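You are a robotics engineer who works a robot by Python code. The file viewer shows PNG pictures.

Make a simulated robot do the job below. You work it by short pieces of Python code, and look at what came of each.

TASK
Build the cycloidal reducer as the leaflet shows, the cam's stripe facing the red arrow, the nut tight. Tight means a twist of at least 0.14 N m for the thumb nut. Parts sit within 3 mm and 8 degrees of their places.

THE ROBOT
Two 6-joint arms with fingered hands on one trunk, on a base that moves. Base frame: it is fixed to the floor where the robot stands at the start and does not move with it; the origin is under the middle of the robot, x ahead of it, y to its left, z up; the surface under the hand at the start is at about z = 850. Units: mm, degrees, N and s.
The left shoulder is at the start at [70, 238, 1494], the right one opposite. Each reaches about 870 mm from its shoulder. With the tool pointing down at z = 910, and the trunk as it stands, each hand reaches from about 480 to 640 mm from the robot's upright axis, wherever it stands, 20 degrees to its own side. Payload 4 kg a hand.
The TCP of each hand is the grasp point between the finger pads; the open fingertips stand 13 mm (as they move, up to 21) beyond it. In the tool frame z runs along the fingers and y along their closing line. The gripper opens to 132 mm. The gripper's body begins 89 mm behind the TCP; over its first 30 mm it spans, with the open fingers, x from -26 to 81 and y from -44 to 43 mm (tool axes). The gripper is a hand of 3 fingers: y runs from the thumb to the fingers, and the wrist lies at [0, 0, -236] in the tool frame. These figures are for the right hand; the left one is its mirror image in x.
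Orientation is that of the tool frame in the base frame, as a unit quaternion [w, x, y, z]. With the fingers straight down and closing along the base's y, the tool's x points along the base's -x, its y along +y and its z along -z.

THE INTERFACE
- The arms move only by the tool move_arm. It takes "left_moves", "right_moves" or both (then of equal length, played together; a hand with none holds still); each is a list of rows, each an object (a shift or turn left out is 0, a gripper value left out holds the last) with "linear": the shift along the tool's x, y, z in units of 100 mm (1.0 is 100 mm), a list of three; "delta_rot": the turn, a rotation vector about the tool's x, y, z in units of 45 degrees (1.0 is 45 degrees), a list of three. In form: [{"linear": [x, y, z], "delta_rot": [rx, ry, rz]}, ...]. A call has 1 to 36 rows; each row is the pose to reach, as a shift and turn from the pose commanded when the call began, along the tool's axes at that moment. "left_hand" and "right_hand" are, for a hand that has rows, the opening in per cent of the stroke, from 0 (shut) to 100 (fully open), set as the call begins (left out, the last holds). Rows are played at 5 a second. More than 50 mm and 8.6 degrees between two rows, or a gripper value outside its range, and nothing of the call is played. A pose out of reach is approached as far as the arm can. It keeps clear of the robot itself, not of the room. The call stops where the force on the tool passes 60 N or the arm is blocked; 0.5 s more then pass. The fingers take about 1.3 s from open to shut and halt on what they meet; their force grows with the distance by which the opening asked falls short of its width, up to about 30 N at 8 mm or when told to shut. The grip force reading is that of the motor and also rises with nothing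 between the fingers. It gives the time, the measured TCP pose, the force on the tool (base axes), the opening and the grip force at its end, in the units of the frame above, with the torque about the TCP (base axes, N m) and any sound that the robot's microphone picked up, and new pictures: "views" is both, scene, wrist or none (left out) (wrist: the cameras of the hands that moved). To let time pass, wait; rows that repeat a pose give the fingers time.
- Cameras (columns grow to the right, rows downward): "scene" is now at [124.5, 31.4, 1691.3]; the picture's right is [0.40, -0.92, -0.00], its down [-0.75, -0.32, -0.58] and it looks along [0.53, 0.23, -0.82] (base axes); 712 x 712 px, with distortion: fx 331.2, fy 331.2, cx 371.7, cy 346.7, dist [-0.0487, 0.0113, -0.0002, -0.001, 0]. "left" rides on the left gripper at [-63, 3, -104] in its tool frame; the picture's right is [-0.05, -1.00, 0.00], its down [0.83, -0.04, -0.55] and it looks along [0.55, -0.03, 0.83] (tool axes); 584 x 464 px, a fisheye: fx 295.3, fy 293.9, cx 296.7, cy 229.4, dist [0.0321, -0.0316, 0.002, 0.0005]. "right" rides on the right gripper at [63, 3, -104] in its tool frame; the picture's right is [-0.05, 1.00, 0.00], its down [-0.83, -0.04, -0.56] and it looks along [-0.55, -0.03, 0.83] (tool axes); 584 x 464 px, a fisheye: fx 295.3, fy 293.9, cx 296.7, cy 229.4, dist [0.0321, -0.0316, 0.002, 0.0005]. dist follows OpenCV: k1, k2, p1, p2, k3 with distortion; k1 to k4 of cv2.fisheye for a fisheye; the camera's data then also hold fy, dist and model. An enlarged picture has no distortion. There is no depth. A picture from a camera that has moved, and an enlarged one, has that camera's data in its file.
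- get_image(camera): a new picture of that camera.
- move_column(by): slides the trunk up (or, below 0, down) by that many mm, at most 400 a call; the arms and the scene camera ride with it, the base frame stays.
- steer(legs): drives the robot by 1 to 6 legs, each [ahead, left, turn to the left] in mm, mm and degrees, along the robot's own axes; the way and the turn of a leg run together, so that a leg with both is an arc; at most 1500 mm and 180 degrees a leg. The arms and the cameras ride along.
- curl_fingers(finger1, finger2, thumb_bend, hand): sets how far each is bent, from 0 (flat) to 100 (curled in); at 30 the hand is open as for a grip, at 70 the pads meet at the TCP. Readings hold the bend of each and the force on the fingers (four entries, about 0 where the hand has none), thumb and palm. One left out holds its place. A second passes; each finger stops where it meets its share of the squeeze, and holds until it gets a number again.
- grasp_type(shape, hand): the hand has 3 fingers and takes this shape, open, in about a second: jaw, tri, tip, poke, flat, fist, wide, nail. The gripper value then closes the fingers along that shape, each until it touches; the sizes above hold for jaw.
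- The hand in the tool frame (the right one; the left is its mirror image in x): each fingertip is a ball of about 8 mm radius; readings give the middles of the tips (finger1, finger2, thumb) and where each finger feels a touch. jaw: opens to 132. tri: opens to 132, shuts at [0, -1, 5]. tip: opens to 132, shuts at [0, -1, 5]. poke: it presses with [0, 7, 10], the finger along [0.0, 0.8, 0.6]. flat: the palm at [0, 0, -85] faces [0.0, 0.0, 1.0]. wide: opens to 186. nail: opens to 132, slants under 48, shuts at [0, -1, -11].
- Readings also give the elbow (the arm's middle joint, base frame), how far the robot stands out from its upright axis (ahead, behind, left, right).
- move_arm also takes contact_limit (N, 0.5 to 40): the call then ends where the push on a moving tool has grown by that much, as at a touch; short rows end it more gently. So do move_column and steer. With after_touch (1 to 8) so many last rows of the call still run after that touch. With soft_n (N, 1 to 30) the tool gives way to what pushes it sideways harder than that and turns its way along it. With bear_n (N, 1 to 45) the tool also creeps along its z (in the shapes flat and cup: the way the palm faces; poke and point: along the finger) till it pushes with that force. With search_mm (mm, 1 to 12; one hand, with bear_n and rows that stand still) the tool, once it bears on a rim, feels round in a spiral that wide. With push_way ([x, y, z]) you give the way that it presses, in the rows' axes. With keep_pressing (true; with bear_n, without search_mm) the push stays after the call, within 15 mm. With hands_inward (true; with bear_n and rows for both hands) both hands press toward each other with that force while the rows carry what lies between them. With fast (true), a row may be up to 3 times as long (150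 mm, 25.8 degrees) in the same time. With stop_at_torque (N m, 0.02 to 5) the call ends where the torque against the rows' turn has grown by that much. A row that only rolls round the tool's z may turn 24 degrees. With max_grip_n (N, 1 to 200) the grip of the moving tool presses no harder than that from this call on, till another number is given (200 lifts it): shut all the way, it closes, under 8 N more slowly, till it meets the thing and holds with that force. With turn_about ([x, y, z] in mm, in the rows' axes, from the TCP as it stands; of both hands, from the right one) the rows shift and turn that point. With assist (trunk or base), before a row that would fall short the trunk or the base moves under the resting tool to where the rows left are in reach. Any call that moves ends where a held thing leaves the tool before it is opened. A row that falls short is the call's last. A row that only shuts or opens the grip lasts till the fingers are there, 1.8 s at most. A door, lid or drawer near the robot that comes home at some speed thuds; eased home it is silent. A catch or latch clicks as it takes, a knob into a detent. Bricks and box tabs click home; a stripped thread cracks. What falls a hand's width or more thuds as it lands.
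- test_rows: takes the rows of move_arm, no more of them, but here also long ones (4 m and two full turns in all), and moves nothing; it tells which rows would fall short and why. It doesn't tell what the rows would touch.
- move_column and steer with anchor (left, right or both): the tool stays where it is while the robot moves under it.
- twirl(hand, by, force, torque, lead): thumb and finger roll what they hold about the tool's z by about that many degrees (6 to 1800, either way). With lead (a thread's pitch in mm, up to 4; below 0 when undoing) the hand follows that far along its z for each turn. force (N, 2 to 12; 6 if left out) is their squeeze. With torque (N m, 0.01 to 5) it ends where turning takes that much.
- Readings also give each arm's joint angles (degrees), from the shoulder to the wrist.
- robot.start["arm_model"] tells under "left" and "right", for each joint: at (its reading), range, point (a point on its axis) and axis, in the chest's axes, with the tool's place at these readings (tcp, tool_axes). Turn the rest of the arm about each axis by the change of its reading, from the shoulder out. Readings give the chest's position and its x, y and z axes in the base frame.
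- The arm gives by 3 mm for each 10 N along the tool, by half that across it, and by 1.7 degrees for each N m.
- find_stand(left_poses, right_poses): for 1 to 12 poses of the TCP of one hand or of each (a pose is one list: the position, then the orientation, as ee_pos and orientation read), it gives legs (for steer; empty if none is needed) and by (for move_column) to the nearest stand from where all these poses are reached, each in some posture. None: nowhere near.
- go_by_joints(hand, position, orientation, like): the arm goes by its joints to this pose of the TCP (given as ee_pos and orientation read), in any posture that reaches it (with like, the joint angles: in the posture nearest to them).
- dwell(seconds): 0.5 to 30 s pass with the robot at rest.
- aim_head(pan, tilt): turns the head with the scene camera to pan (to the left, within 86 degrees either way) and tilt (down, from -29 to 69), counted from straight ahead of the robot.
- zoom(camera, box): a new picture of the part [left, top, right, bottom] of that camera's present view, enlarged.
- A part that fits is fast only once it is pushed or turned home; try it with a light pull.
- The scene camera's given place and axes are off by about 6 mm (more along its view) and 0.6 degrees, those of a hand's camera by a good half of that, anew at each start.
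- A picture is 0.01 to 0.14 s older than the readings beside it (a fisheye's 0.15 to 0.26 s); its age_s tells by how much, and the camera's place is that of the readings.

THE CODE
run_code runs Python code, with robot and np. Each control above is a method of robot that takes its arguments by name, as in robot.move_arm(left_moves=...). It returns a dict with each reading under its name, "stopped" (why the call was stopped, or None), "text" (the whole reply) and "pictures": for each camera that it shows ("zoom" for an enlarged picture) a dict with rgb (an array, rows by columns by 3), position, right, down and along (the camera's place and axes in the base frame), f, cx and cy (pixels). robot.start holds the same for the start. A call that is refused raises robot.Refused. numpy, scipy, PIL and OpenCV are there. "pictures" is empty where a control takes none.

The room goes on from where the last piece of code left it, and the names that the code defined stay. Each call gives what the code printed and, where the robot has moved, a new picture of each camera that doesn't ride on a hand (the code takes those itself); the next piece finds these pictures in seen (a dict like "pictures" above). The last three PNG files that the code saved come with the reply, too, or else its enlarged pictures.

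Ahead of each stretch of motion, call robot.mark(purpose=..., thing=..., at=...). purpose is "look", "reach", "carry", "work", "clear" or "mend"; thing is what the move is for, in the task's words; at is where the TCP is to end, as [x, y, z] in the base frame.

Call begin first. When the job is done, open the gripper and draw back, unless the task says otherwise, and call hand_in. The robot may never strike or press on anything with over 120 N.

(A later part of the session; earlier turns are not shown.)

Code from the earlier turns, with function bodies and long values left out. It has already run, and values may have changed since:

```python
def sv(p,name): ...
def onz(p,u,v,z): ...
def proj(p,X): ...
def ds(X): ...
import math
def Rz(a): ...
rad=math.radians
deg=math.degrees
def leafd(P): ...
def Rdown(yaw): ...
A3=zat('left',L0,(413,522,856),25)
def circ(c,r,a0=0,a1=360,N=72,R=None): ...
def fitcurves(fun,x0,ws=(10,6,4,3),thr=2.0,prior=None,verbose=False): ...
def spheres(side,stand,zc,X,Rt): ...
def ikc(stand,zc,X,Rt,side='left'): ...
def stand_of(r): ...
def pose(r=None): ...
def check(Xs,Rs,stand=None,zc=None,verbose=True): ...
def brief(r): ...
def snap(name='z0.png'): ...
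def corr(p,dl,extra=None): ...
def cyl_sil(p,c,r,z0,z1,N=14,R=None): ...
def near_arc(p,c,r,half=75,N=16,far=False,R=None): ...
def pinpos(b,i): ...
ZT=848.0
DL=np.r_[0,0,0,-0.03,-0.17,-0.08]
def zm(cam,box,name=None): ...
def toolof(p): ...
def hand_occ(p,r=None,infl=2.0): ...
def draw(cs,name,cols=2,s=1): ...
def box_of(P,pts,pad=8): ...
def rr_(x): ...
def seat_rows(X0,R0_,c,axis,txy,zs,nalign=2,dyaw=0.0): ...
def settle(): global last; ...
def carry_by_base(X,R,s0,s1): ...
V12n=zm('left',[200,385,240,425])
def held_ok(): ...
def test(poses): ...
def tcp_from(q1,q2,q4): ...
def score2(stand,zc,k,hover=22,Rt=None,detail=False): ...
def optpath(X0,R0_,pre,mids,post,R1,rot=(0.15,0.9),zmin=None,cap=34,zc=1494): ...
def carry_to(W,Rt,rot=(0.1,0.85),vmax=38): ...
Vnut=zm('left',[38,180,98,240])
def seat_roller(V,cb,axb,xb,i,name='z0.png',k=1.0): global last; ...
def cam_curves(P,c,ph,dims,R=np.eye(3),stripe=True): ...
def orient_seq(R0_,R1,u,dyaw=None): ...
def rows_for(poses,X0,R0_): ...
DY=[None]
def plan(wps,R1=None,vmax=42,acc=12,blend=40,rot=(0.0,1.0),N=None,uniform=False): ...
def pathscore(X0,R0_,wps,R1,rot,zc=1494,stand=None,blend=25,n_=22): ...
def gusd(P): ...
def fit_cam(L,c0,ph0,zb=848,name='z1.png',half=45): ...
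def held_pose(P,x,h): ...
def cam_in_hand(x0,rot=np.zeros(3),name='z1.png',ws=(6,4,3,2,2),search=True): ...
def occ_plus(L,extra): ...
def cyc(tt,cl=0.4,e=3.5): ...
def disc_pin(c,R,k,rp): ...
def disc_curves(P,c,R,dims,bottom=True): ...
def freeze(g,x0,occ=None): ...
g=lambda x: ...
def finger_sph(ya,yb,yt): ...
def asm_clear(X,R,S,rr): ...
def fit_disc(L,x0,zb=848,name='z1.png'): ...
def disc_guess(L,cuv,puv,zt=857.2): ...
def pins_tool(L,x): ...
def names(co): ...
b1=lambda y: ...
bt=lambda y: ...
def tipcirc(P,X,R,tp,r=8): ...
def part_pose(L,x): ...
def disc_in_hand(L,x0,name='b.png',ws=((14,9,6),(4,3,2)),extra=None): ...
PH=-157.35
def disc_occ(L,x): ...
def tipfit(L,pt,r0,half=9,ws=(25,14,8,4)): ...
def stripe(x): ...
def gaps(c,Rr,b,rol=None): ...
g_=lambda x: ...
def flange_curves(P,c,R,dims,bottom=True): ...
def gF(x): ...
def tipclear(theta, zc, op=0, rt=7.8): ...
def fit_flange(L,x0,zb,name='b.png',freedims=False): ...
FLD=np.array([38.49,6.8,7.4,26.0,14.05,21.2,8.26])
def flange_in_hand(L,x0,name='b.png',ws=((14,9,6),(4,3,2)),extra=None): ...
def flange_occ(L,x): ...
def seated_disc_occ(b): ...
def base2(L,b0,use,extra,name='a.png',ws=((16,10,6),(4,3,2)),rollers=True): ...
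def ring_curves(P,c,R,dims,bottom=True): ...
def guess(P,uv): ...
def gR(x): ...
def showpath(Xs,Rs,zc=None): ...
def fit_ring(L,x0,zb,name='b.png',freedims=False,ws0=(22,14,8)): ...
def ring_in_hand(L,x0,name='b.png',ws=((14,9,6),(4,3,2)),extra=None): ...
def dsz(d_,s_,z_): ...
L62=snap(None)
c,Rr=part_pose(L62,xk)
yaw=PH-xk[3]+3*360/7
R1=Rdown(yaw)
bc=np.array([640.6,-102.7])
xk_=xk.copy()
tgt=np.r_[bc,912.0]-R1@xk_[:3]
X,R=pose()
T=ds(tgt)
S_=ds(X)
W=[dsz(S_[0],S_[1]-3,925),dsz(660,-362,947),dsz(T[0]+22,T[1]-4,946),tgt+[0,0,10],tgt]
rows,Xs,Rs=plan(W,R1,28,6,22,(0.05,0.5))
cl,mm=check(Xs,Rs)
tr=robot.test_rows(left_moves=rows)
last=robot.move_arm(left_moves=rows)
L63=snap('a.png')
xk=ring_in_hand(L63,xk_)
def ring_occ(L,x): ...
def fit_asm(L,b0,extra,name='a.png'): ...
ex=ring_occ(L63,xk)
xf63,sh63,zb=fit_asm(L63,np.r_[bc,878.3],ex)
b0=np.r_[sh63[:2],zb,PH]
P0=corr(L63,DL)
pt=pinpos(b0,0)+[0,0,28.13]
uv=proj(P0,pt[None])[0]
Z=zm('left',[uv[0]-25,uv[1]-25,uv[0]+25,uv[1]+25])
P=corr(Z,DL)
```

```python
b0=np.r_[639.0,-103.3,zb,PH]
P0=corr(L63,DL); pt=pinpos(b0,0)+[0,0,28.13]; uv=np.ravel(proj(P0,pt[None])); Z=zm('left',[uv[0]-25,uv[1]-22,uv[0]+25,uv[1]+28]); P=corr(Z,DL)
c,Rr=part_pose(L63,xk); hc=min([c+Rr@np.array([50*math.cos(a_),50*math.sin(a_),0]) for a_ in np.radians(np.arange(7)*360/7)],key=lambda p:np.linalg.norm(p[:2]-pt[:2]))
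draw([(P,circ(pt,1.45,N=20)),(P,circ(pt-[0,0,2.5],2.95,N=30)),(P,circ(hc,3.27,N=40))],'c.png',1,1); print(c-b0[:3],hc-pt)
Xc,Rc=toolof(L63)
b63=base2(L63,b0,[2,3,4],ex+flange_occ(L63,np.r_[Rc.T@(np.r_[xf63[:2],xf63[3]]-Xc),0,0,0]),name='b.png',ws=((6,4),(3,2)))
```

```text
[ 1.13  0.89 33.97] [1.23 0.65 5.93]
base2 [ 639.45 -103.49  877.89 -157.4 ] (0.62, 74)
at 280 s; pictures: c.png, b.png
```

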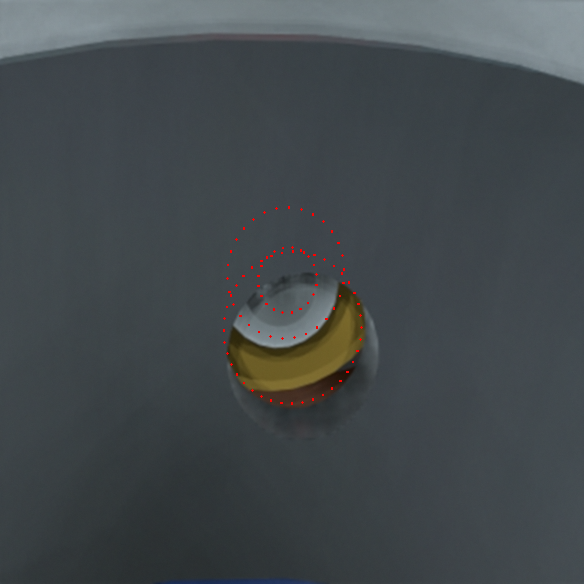

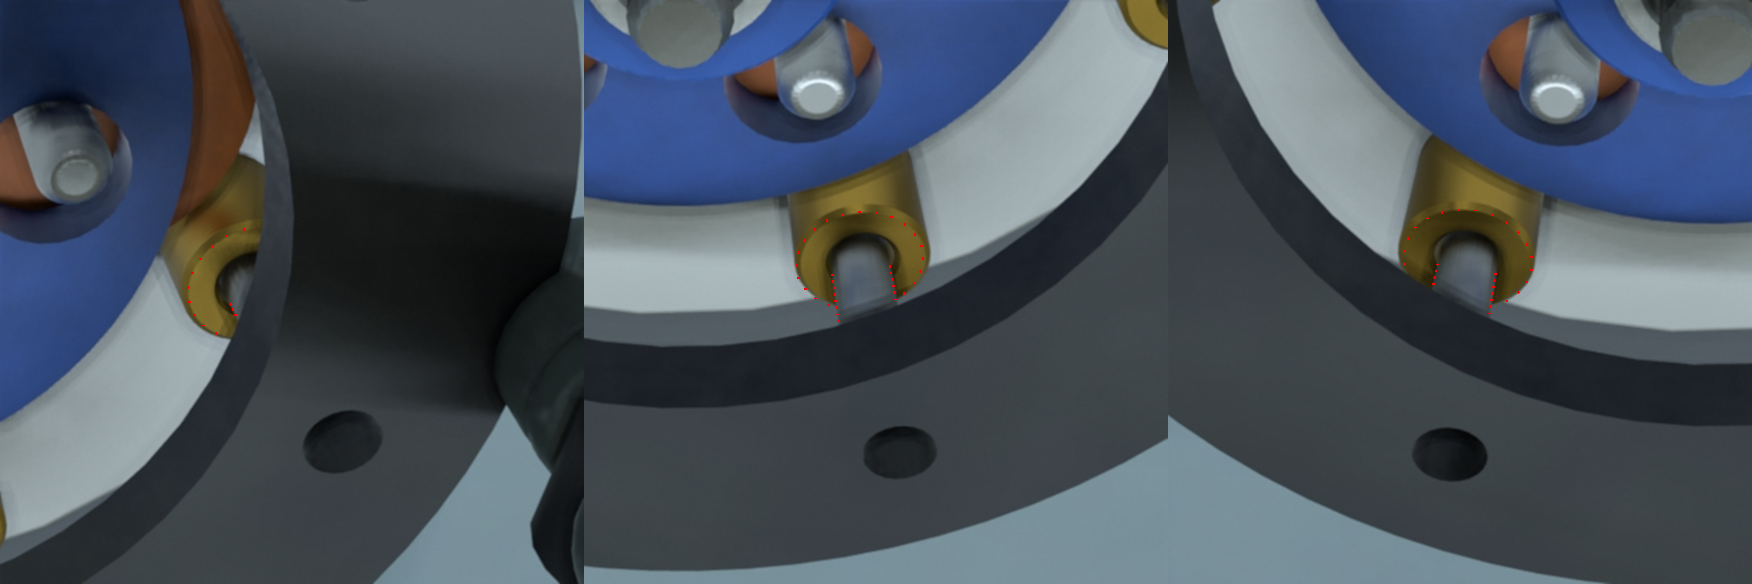

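```python
Xc,Rc=toolof(L63); c,Rr=part_pose(L63,xk); zb=878.1; hv=deg(math.atan2(Rr[1,0],Rr[0,0]))%(360/7)
rows,poses=seat_rows(Xc,Rc,c,Rr[:,2],[639.42,-103.37],[zb+h for h in (32.5,30.3,28,26,23.5,20.5,18,16.3,15.2)],nalign=2,dyaw=48.33-hv)
robot.mark(purpose='carry',thing='black retaining ring',at=[float(v) for v in poses[-1][0]])
last=robot.move_arm(left_moves=rows,contact_limit=3.5); brief(last)
settle(); brief(last)
L64=snap('a.png'); xk2=ring_in_hand(L64,xk)
ex=ring_occ(L64,xk2); xf64,sh64,zb=fit_asm(L64,np.r_[639.3,-103.3,878.2],ex,name='c.png')
c,Rr=part_pose(L64,xk2); print(c-np.r_[xf64[:2],zb])
```

```text
t 282.5 pos [ 637.9 -106.9  903.7] yaw -157.6 tilt [-0.2   0.43] F [-0.2, -0.6, -0.4] T [0.04, -0.02, 0.02] gap 113.7 grip 7.6 ff [0.0, 0.0, 0.0, 0.0, 0.1, 0.0] tips [[-12.1, 63.0, 5.4], [11.9, 64.1, 6.2], [-0.1, -67.0, 4.7]] zc 1490.5  
   | left joints allow a turn about the tool's z of: [130.0, -210.0]
t 283.0 pos [ 638.  -106.9  903.4] yaw -157.6 tilt [-0.09  0.45] F [-1.1, -1.3, -1.1] T [-0.05, -0.03, 0.01] gap 111.0 grip 6.7 ff [3.8, 3.4, 0.0, 0.1, 6.5, 0.0] tips [[-11.4, 61.8, 5.2], [11.8, 61.0, 6.6], [-0.3, -65.5, 5.4]] zc 1490.5  
   | left_mean force: [-0.16, -0.29, -0.59]
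   | left_touch: [[-11.5, 59.1, 4.7], [10.3, 58.9, 6.0], [-0.1, -61.9, 2.5]]
   | right_mean force: [0.38, -0.15, 0.35]
ring in hand [  2.03  -1.9    9.88 154.61  -0.22  -0.04] (0.28, 463) | centre [ 639.7  -102.49  894.22] holes 48.49 axis tilt [-0.02 -0.22]
flange [ 639.37 -102.5    52.33  888.24] (0.31, 377)
shaft [ 639.61 -102.88    3.31] (0.63, 39)
[ 0.33  0.01 16.29]
at 283 s; pictures: scene, a.png, b.png, c.png
```

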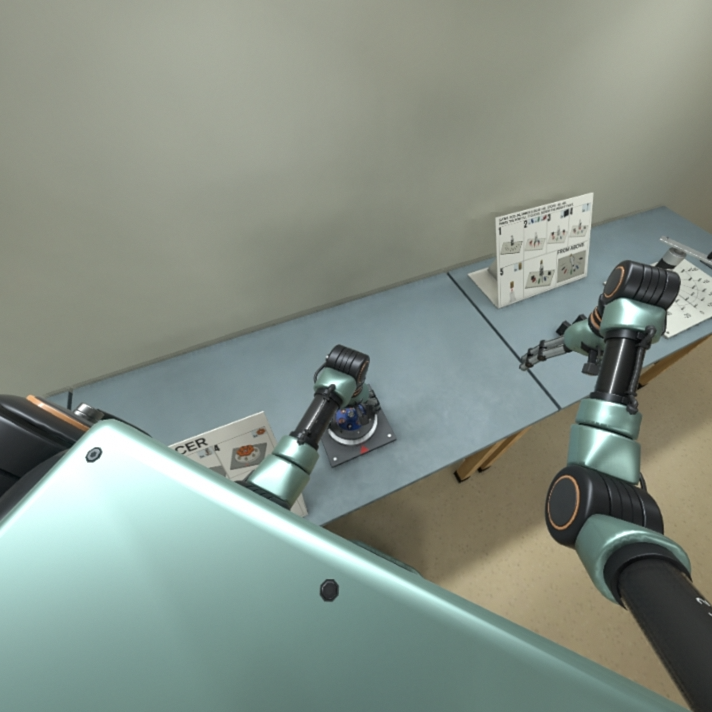

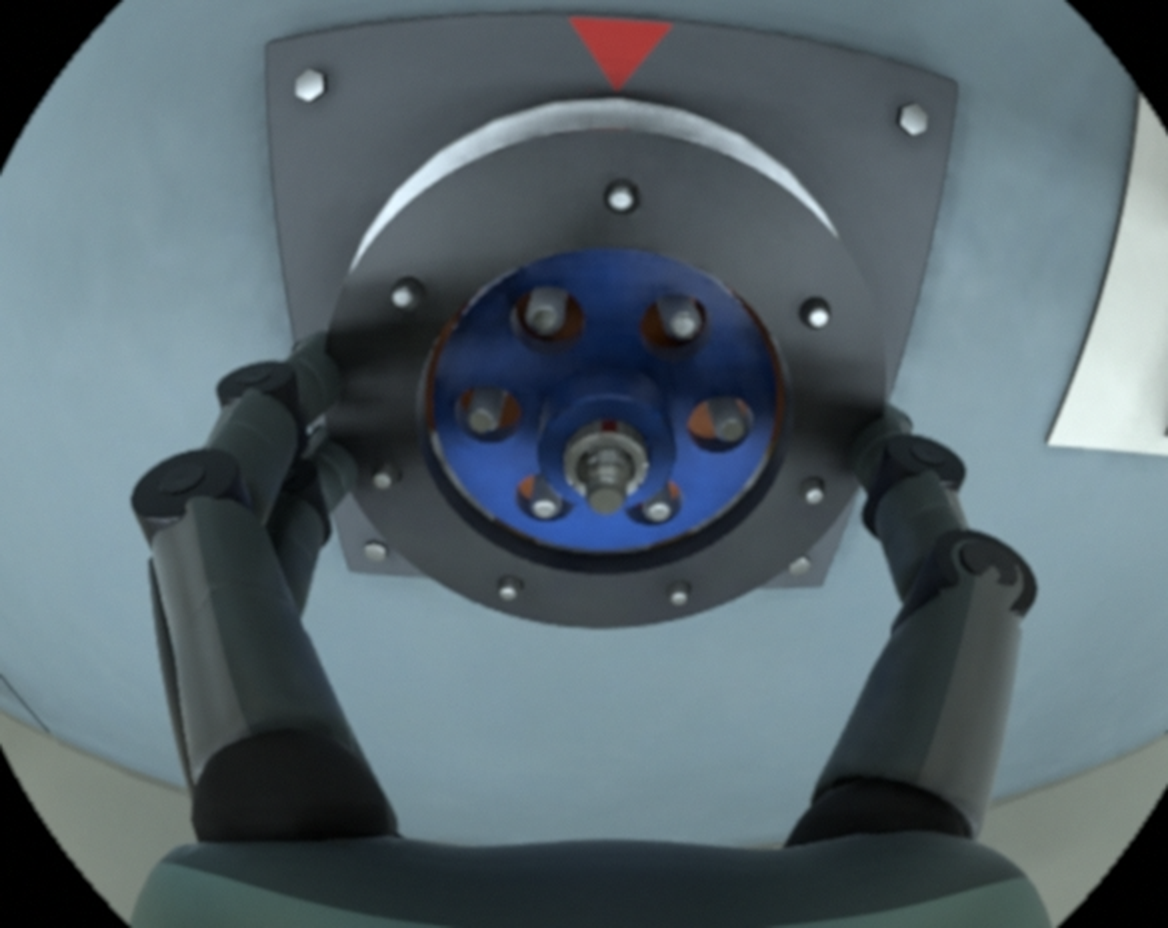

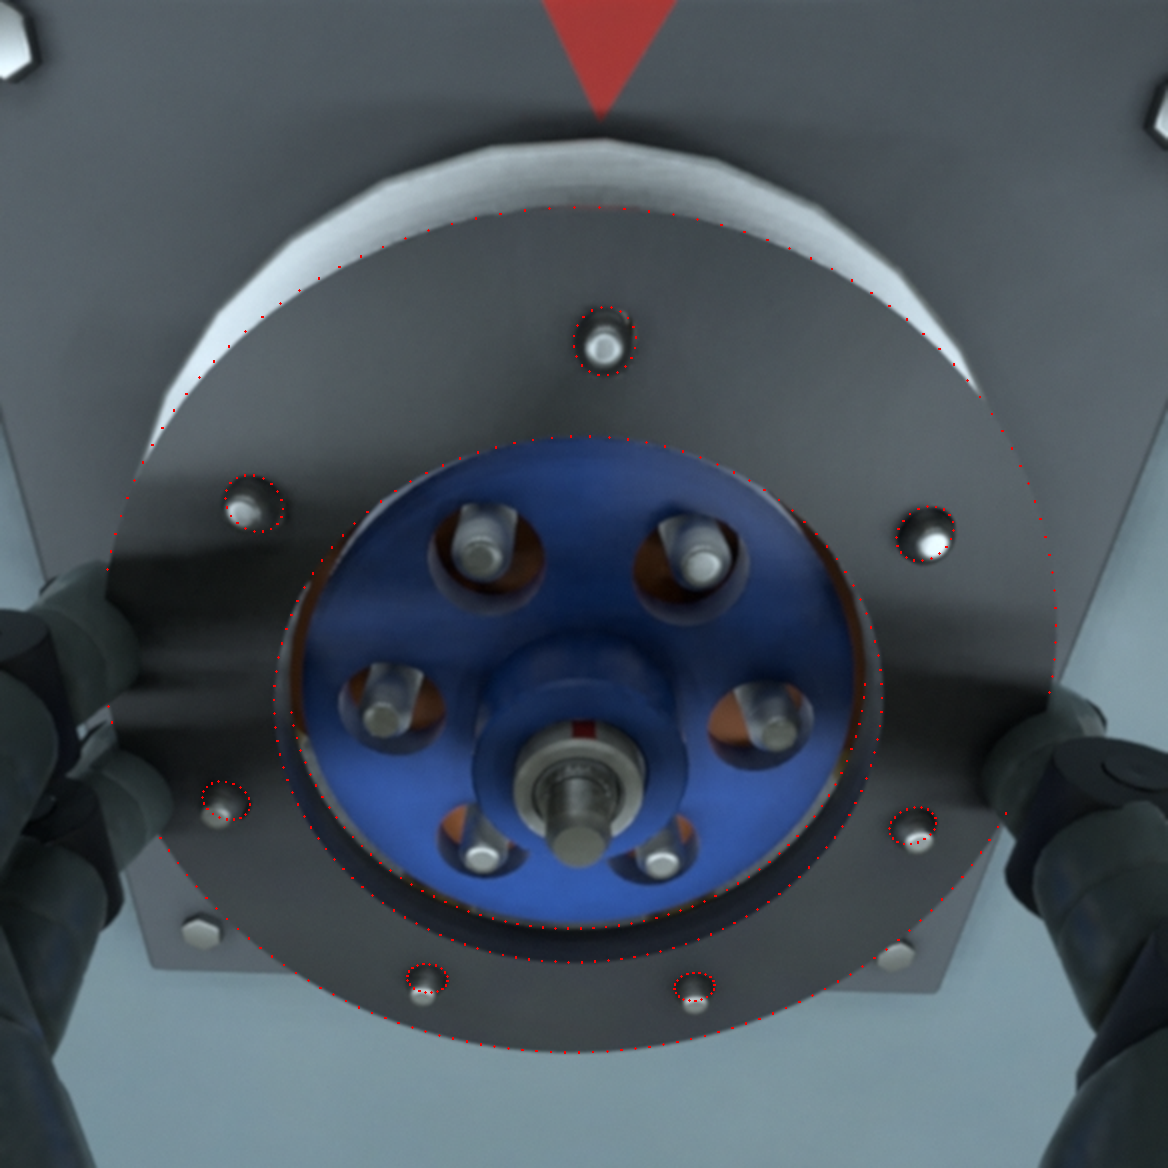

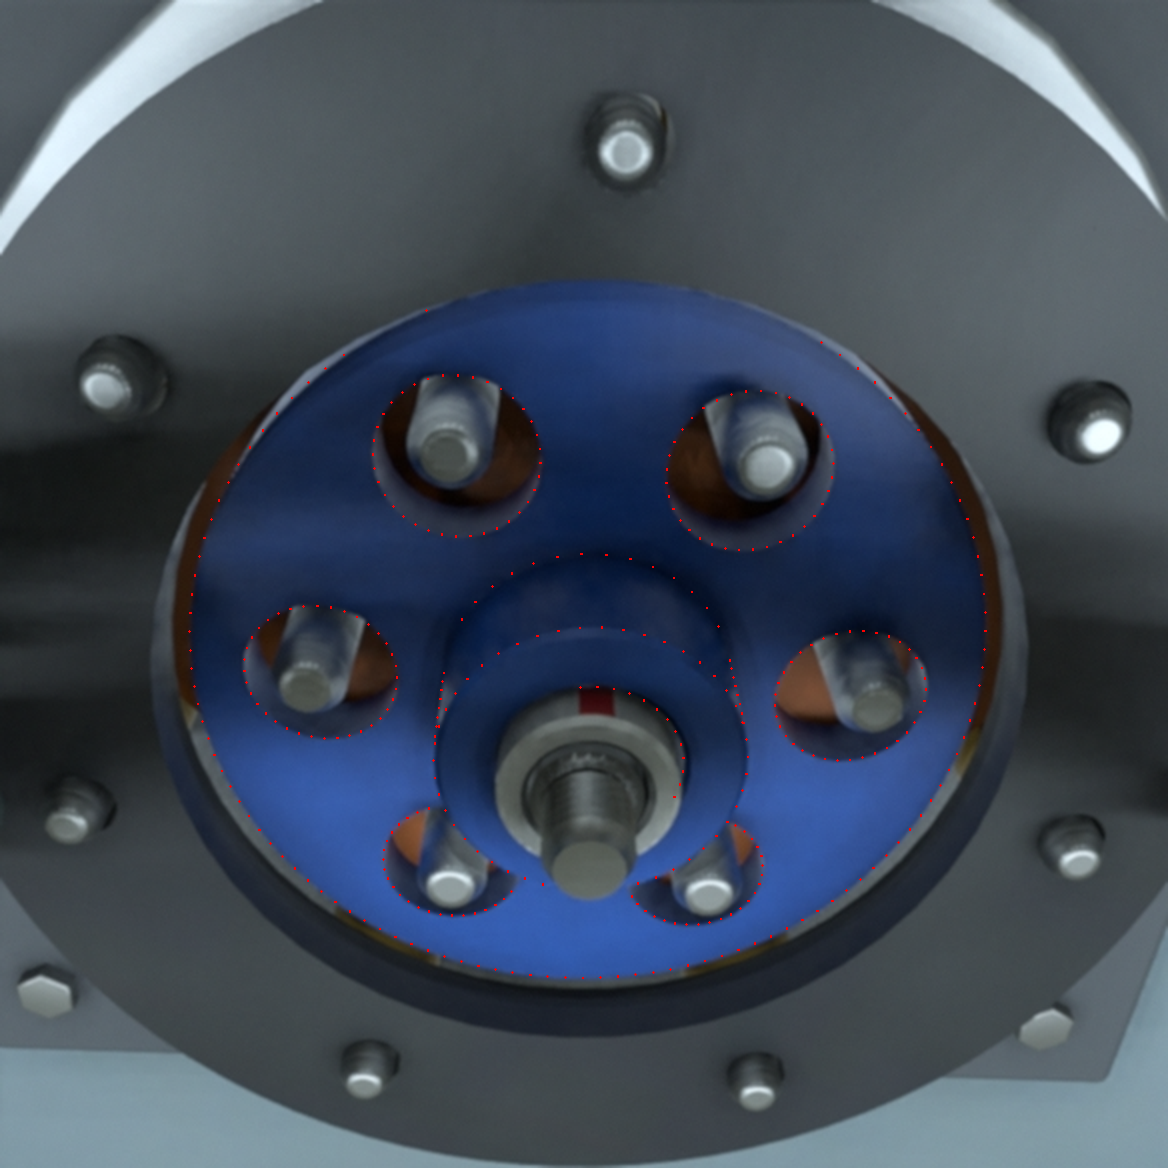

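```python
import inspect
S=robot.get_image(camera='scene')['pictures']['scene']
sv(S,'s0.png')
N0=np.array([412,523,ZT+14]); uv=proj(S,N0); print(uv)
uv=np.ravel(uv)
Zn=zm('scene',[uv[0]-25,uv[1]-25,uv[0]+25,uv[1]+25],'zn.png')
sv(Vnut,'vnut.png')
print(Vnut['position'],Zn['position'])
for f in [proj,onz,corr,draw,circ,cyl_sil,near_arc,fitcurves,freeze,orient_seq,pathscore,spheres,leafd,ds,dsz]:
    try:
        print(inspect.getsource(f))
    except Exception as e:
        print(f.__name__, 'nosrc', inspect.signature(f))
```

```text
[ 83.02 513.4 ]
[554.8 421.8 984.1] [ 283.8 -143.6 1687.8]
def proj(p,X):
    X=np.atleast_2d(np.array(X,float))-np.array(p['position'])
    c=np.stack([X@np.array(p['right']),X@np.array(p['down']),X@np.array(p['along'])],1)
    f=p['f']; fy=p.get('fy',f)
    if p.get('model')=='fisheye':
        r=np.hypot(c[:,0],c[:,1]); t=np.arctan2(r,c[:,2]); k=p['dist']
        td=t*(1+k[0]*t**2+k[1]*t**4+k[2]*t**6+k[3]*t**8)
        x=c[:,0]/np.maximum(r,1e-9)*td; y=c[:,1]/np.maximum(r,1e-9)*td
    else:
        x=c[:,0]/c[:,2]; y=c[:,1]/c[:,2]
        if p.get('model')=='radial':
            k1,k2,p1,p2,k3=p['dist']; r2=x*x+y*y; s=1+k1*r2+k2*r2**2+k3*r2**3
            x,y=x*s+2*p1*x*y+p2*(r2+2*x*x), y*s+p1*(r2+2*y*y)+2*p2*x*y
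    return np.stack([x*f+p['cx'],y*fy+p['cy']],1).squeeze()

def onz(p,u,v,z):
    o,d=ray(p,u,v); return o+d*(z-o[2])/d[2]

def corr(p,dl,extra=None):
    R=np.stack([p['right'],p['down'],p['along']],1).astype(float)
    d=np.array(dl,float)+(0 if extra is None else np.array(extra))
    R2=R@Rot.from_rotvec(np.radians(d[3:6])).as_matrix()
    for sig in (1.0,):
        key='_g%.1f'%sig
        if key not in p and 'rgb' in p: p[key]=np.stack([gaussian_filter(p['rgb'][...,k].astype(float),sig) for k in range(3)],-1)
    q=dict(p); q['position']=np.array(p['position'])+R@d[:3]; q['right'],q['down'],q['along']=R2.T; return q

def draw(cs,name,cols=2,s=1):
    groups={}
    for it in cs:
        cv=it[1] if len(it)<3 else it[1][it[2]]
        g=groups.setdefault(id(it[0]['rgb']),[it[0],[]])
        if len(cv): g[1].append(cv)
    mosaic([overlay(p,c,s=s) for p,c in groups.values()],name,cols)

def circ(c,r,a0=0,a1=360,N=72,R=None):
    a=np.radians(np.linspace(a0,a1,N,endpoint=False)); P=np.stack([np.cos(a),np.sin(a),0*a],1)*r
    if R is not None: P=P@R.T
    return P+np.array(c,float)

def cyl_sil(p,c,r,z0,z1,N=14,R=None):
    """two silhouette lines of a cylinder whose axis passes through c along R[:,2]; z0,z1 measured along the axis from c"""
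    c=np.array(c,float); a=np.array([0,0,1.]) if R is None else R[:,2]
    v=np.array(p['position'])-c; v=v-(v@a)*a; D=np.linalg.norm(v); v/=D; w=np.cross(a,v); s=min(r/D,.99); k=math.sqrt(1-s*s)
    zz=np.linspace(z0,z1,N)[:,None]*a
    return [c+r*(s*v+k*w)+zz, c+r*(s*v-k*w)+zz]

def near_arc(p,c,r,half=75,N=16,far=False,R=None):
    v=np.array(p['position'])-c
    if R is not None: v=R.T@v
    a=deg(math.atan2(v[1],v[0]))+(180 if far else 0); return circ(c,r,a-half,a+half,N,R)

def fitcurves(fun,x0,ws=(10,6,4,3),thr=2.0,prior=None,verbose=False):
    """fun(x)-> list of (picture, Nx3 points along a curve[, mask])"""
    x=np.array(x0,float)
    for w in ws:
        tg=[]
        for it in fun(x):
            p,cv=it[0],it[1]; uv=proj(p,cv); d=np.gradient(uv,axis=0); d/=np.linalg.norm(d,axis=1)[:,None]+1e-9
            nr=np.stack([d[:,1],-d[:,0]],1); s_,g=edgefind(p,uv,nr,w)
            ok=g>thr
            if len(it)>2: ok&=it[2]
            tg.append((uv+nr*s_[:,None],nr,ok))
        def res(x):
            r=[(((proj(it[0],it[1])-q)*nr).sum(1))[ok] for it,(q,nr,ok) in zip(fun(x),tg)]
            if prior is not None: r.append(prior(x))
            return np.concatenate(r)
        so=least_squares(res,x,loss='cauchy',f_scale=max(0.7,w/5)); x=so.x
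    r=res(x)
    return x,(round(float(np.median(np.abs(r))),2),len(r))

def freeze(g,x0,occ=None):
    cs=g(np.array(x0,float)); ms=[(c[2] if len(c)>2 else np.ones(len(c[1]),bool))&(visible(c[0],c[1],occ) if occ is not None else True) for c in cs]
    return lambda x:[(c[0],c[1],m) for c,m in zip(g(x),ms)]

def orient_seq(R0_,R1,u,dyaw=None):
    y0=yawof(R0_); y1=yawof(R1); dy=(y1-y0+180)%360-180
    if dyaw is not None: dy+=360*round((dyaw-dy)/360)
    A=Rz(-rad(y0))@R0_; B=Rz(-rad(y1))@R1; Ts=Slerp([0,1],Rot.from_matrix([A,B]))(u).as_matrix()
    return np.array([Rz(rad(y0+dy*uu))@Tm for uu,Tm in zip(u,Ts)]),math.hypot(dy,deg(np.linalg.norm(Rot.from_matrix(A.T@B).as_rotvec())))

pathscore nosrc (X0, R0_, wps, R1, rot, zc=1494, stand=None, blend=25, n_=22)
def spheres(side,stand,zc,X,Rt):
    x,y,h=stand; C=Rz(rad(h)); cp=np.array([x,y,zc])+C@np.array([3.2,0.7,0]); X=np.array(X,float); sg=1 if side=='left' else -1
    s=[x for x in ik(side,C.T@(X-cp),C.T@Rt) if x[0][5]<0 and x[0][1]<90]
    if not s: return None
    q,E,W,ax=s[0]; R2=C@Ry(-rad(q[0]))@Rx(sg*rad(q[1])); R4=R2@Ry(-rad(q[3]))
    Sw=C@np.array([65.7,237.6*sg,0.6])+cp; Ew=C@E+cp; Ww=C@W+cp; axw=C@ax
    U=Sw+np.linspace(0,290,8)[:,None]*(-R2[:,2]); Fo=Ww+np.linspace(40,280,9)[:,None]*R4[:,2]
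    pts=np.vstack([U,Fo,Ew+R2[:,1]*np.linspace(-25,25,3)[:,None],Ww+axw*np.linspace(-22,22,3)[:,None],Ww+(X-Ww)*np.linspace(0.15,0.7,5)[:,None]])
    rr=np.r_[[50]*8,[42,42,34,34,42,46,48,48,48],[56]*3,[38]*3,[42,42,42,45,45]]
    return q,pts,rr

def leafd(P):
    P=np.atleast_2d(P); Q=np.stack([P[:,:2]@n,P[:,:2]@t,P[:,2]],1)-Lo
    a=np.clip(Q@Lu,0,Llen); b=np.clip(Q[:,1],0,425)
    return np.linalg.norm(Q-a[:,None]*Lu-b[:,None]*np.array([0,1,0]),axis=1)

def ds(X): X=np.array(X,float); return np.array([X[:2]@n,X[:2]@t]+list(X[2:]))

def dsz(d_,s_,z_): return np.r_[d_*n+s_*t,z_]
at 283 s; pictures: s0.png, zn.png, vnut.png
```

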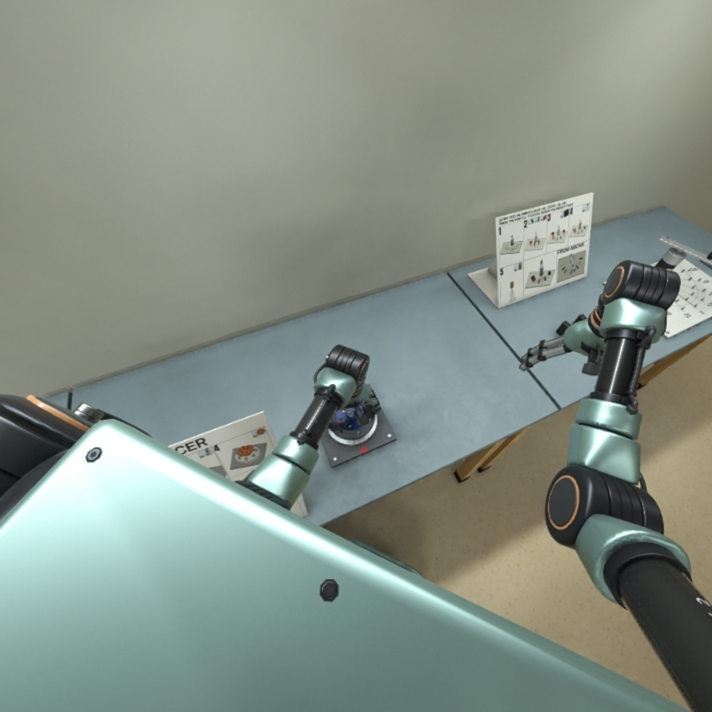

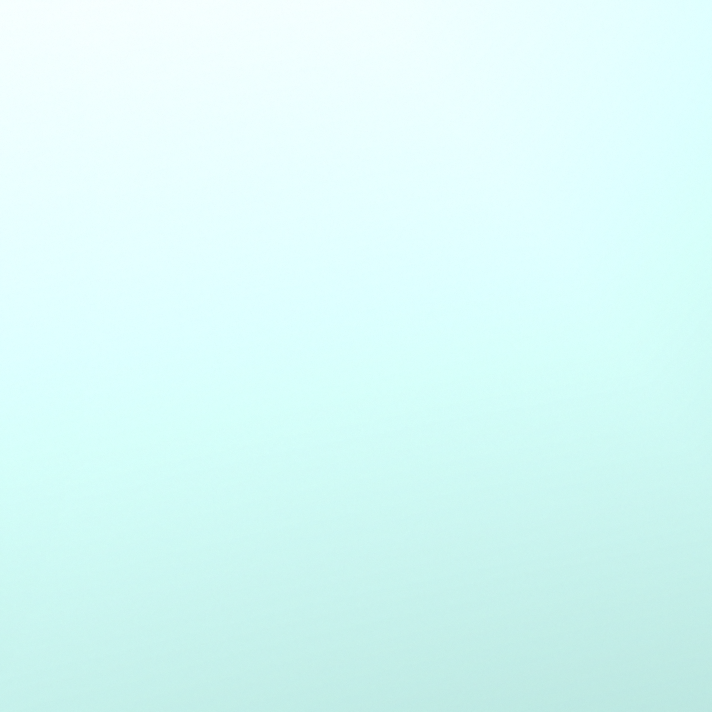

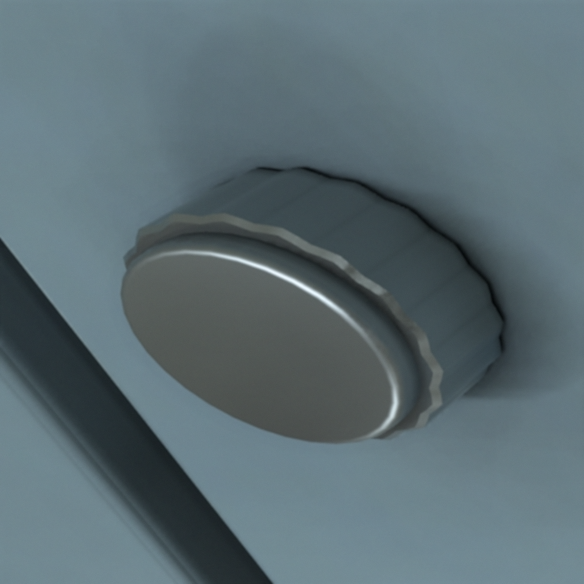

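```python
for nm in ['V12n','A3']:
    p=globals()[nm]; print(nm,p['position'],p['f'],p['rgb'].shape,proj(p,N0)); sv(p,nm+'.png')
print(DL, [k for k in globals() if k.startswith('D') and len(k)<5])
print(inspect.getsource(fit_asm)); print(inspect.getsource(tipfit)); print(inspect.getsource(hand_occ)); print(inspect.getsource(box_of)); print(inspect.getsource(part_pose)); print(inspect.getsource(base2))
```

```text
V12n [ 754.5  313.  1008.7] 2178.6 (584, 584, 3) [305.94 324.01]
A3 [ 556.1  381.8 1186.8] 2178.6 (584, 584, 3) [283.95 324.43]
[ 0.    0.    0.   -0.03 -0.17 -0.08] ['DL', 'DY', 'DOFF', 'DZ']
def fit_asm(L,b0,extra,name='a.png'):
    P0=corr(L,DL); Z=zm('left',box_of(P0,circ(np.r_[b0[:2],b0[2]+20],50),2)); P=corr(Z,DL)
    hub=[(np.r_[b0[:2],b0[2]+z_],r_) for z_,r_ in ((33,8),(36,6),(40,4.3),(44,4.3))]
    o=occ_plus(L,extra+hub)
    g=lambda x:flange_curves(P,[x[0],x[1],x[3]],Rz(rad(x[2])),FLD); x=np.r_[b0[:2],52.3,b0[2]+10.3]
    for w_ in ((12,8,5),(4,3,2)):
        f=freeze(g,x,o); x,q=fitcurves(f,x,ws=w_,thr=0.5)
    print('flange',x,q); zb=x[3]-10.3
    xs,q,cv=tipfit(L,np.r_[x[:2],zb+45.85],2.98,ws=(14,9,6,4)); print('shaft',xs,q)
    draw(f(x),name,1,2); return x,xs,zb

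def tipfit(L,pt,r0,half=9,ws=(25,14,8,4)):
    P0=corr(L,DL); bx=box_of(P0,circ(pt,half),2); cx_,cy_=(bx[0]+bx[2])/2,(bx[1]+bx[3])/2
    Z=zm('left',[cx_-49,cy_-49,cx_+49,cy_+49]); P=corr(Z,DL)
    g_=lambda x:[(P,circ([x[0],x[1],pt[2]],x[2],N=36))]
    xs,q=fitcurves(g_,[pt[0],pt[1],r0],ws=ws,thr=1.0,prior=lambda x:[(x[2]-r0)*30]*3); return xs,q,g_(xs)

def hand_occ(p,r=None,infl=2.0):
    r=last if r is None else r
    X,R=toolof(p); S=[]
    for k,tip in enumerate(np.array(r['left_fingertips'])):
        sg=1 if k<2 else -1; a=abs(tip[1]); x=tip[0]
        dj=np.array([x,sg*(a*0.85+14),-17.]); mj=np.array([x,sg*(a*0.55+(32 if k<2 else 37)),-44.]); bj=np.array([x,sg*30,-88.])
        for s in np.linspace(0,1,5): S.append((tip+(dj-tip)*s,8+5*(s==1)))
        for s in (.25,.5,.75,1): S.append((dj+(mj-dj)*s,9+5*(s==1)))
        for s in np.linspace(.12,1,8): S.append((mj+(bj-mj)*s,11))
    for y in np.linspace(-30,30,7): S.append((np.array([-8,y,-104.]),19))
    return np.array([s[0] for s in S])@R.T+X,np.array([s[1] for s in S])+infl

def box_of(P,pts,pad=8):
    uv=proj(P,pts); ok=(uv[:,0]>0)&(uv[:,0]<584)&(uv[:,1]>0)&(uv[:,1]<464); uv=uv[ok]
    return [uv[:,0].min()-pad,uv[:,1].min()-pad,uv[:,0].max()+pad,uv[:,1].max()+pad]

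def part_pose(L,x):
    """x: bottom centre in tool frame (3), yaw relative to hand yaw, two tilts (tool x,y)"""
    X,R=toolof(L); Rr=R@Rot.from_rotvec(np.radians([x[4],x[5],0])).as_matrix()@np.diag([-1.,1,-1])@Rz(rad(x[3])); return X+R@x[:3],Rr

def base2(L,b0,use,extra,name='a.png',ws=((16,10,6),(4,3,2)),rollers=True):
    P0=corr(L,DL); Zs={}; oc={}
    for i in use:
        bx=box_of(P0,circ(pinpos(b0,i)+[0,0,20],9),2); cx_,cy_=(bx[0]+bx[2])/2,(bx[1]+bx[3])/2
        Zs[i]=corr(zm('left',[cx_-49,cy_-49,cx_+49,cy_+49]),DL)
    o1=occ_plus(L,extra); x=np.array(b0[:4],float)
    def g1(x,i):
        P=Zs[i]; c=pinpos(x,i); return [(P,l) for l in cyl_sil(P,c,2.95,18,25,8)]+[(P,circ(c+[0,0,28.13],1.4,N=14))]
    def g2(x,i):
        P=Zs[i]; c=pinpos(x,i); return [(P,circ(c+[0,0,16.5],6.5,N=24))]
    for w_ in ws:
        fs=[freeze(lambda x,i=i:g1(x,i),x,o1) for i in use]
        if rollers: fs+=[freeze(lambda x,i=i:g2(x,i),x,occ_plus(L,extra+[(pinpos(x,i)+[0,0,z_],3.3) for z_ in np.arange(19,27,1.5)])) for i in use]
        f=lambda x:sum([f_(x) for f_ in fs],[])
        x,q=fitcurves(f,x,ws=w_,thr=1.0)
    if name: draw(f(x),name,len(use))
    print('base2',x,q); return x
at 283 s; pictures: V12n.png, A3.png
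```

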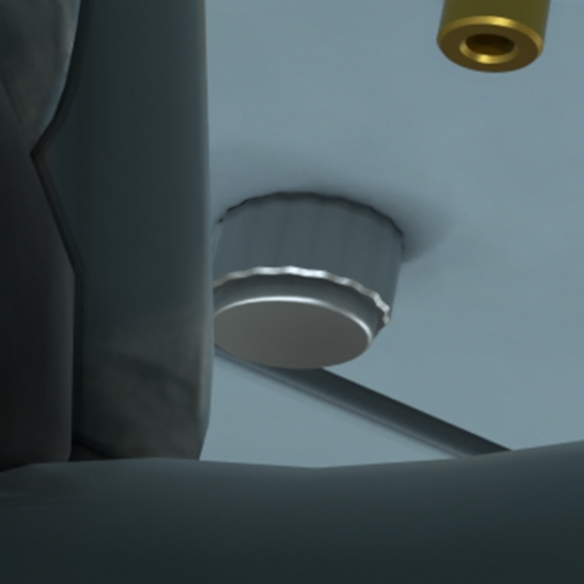

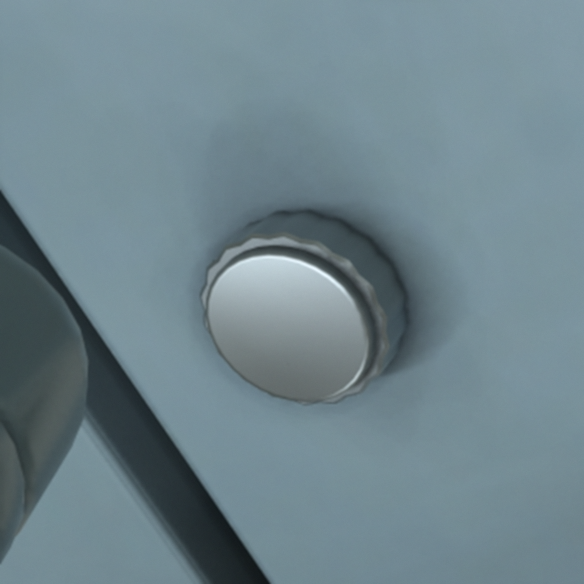

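```python
Pn=[corr(p,DL) for p in (Vnut,A3,V12n)]
def nut_curves(P,c,dm,R=None):
    r,h1,rc,h2=dm; c=np.array(c,float); a=np.array([0,0,1.]) if R is None else R[:,2]
    cs=[(P,near_arc(P,c,r,70,30,R=R)),(P,near_arc(P,c+a*h1,r,80,34,R=R)),(P,circ(c+a*h2,rc,N=48,R=R))]
    cs+=[(P,l) for l in cyl_sil(P,c,r,1.5,h1-1.5,8,R)]
    return cs
# rough hand-made start
for P,pts in zip(Pn,[[(263,345)],[(288,326)],[(292,333)]]):
    print([onz(P,u,v,ZT+h) for u,v in pts for h in (14,17)])
def g(x): 
    return sum([nut_curves(P,[x[4+2*i],x[5+2*i],ZT],x[:4]) for i,P in enumerate(Pn)],[])
x0=np.r_[14.3,13,12,16.5,np.concatenate([onz(P,u,v,ZT+16.5)[:2] for P,(u,v) in zip(Pn,[(258,346),(288,326),(292,333)])])]
x,q=fitcurves(g,x0,ws=(16,10,7,5),thr=0.8); print(x,q); draw(g(x),'a.png',3)
```

```text
[array([413.9 , 523.33, 862.  ]), array([417.37, 520.84, 865.  ])]
[array([411.32, 523.77, 862.  ]), array([412.66, 522.46, 865.  ])]
[array([408.58, 527.96, 862.  ]), array([415.65, 523.57, 865.  ])]
[ 14.47  11.53  12.31  14.25 412.97 523.7  410.89 523.65 408.73 528.32] (0.87, 384)
at 283 s; pictures: a.png
```

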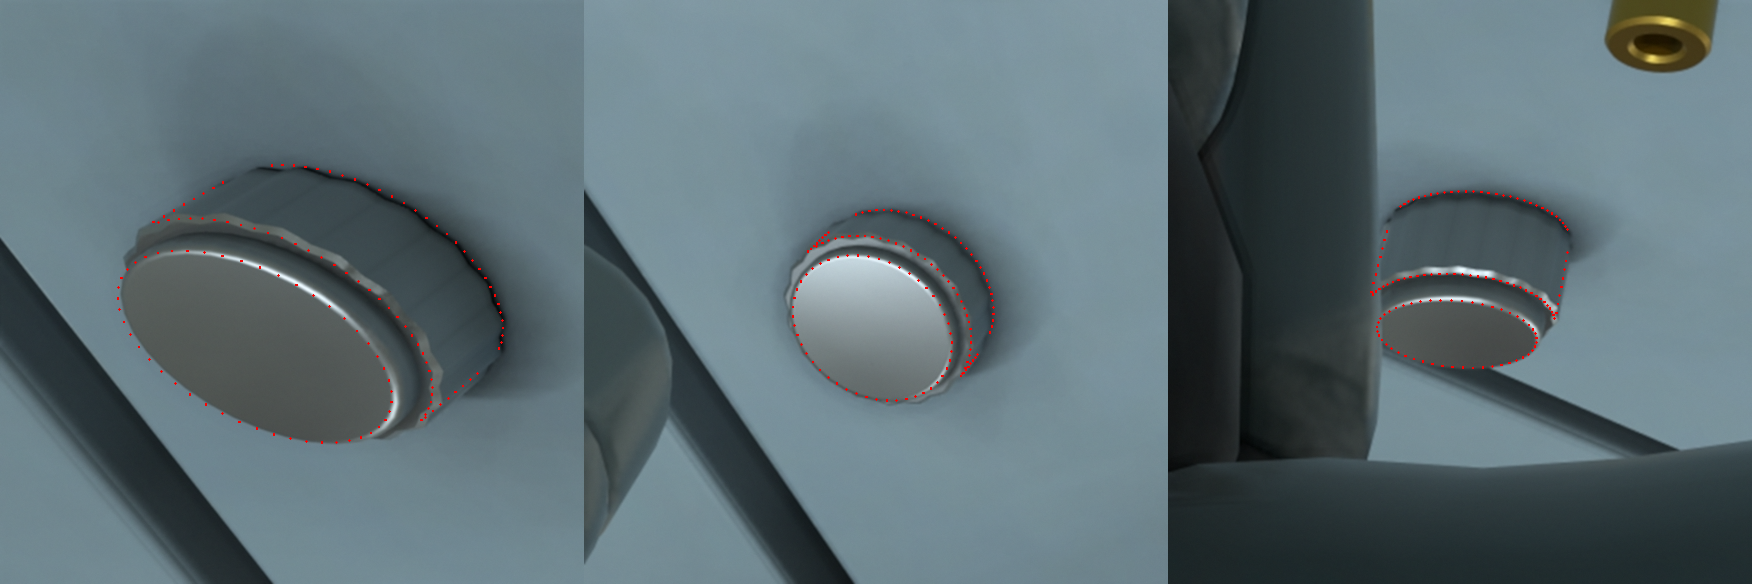

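```python
NUT=np.array([14.47,11.4,12.5,14.25]); Nc=np.array([412.3,523.7,ZT])
L=snap('z0.png'); P0=corr(L,DL)
uv=proj(P0,[639.5,-103,878.1+40]); print(uv)
Zt=zm('left',[uv[0]-49,uv[1]-49,uv[0]+49,uv[1]+49],'zt.png')
st=stand_of(last); print(st, ds(Nc))
for dz in (18,30,40,60,80):
    r=ikc(st,1491,Nc+[0,0,dz],Rdown(-30)); print(dz,None if r is None else (np.round(r[0],1),round(r[1]),r[2]))
for yw in range(-180,181,30):
    r=ikc(st,1491,Nc+[0,0,18],Rdown(yw)); cam=Nc+[0,0,18]+Rdown(yw)@np.array([-63,3,-104.]); print(yw,np.round(r[0][-1]),np.round(ds(cam)),np.round(leafd(cam)))
```

```text
[302.78 240.72]
(159.3, -116.2, -24.9) [580.59 327.37 848.  ]
18 (array([-53.8,  54.7,   0. ,  48.9, 119.5, -33.7,   9.4]), 30, 8)
30 (array([-58.6,  57.2,   0. ,  52.9, 123.4, -31.7,  10. ]), 36, 8)
40 (array([-62.6,  59.4,   0. ,  55.9, 127.5, -29.9,   9.7]), 42, 8)
60 (array([-71.3,  64.4,   0. ,  61.3, 138.9, -26.2,   6.1]), 48, 23)
80 (array([-81.5,  70.8,   0. ,  66.1, 158.6, -22.5,  -4.6]), 49, 24)
-180 -141.0 [521. 349. 970.] [109.]
-150 -111.0 [519. 316. 970.] [83.]
-120 -81.0 [533. 287. 970.] [78.]
-90 -51.0 [559. 268. 970.] [96.]
-60 -21.0 [592. 265. 970.] [124.]
-30 9.0 [621. 279. 970.] [151.]
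0 39.0 [640. 306. 970.] [172.]
30 69.0 [643. 339. 970.] [186.]
60 99.0 [629. 368. 970.] [190.]
90 129.0 [602. 387. 970.] [184.]
120 159.0 [569. 389. 970.] [166.]
150 -171.0 [540. 375. 970.] [140.]
180 -141.0 [521. 349. 970.] [109.]
at 283 s; pictures: z0.png, zt.png
```

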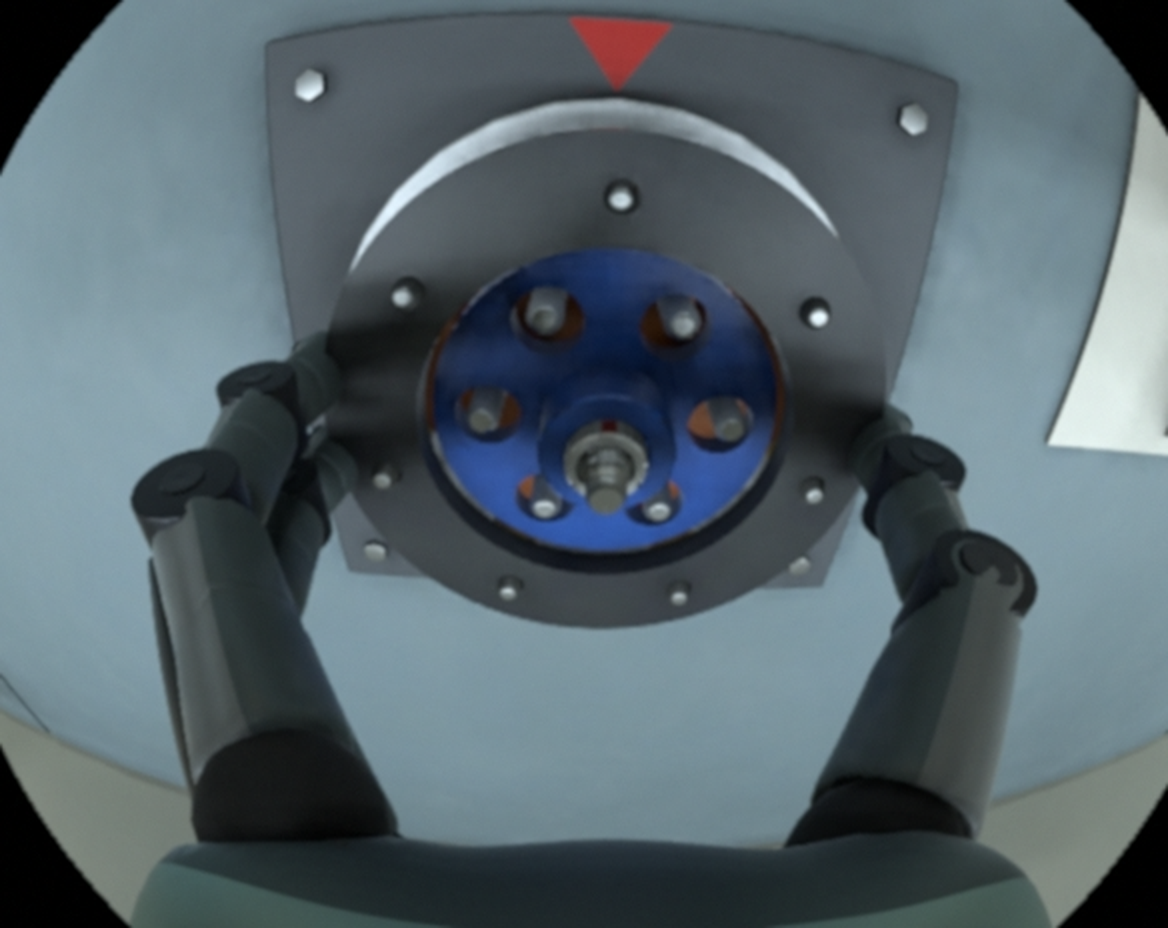

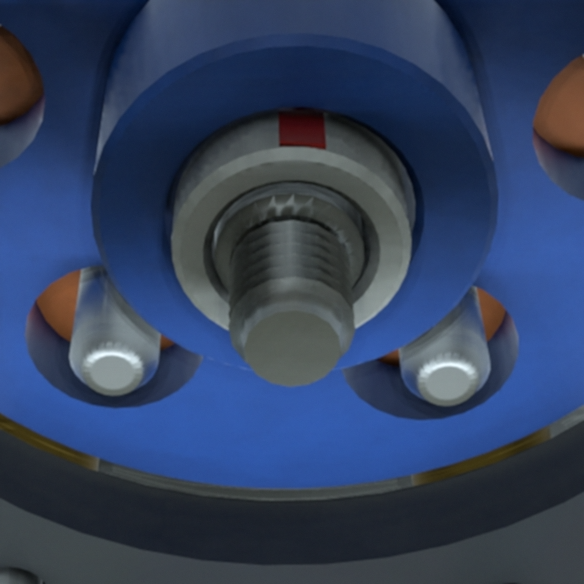

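```python
X,R=pose(); Xup=X+[0,8,48]
YN=-30.0; RN=Rdown(YN)
Hn=Nc+[0,0,40]+RN@np.array([-22,0,0.])
print('hover',Hn,ds(Hn),ikc(st,1491,Hn,RN)[:3])
DY[0]=None
wN=optpath(Xup,R,[],[[690,90,1000],[720,340,1010],[560,480,930]],[Hn],RN,rot=(0.05,0.8),zmin=[960,940,905],cap=36,zc=1491)
```

```text
hover [431.35 512.7  888.  ] [594.02 309.95 888.  ] (array([-62.13,  60.91,   0.  ,  58.27, 123.62, -29.38,  15.37]), np.float64(39.08934234067331), 8)
via [[633.0, -27.0, 961.0], [630.0, 13.0, 956.0], [580.0, 447.0, 905.0]] len 712 scores [37, 58, 47, 37, 36, 36, 36, 48, 65, 74, 72, 58, 48, 43, 44, 50, 57, 58, 58, 53, 36, 27]
at 283 s; pictures: none, as the robot has not moved
```

```python
X,R=pose()
robot.mark(purpose='clear',thing='black ring',at=[float(v) for v in Xup])
poses=[(X,R)]+[(X+np.array(d),R) for d in ([0,0,5],[0,0,16],[0,1,30],[0,4,42],[0,8,48])]
last=robot.move_arm(left_moves=rows_for(poses,X,R),left_hand=100); brief(last)
L70=snap('z0.png')
```

```text
t 285.6 pos [638.6 -98.6 951.4] yaw -157.6 tilt [-0.13  0.67] F [0.1, 0.0, 0.0] T [0.04, -0.02, -0.01] gap 131.6 grip 0.1 ff [0.0, 0.1, 0.0, 0.0, 0.1, 0.0] tips [[-12.5, 73.7, 5.2], [12.2, 74.2, 5.4], [-0.3, -76.3, 3.2]] zc 1490.5  
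   | left joints allow a turn about the tool's z of: [130.0, -210.0]
at 286 s; pictures: scene, z0.png
```

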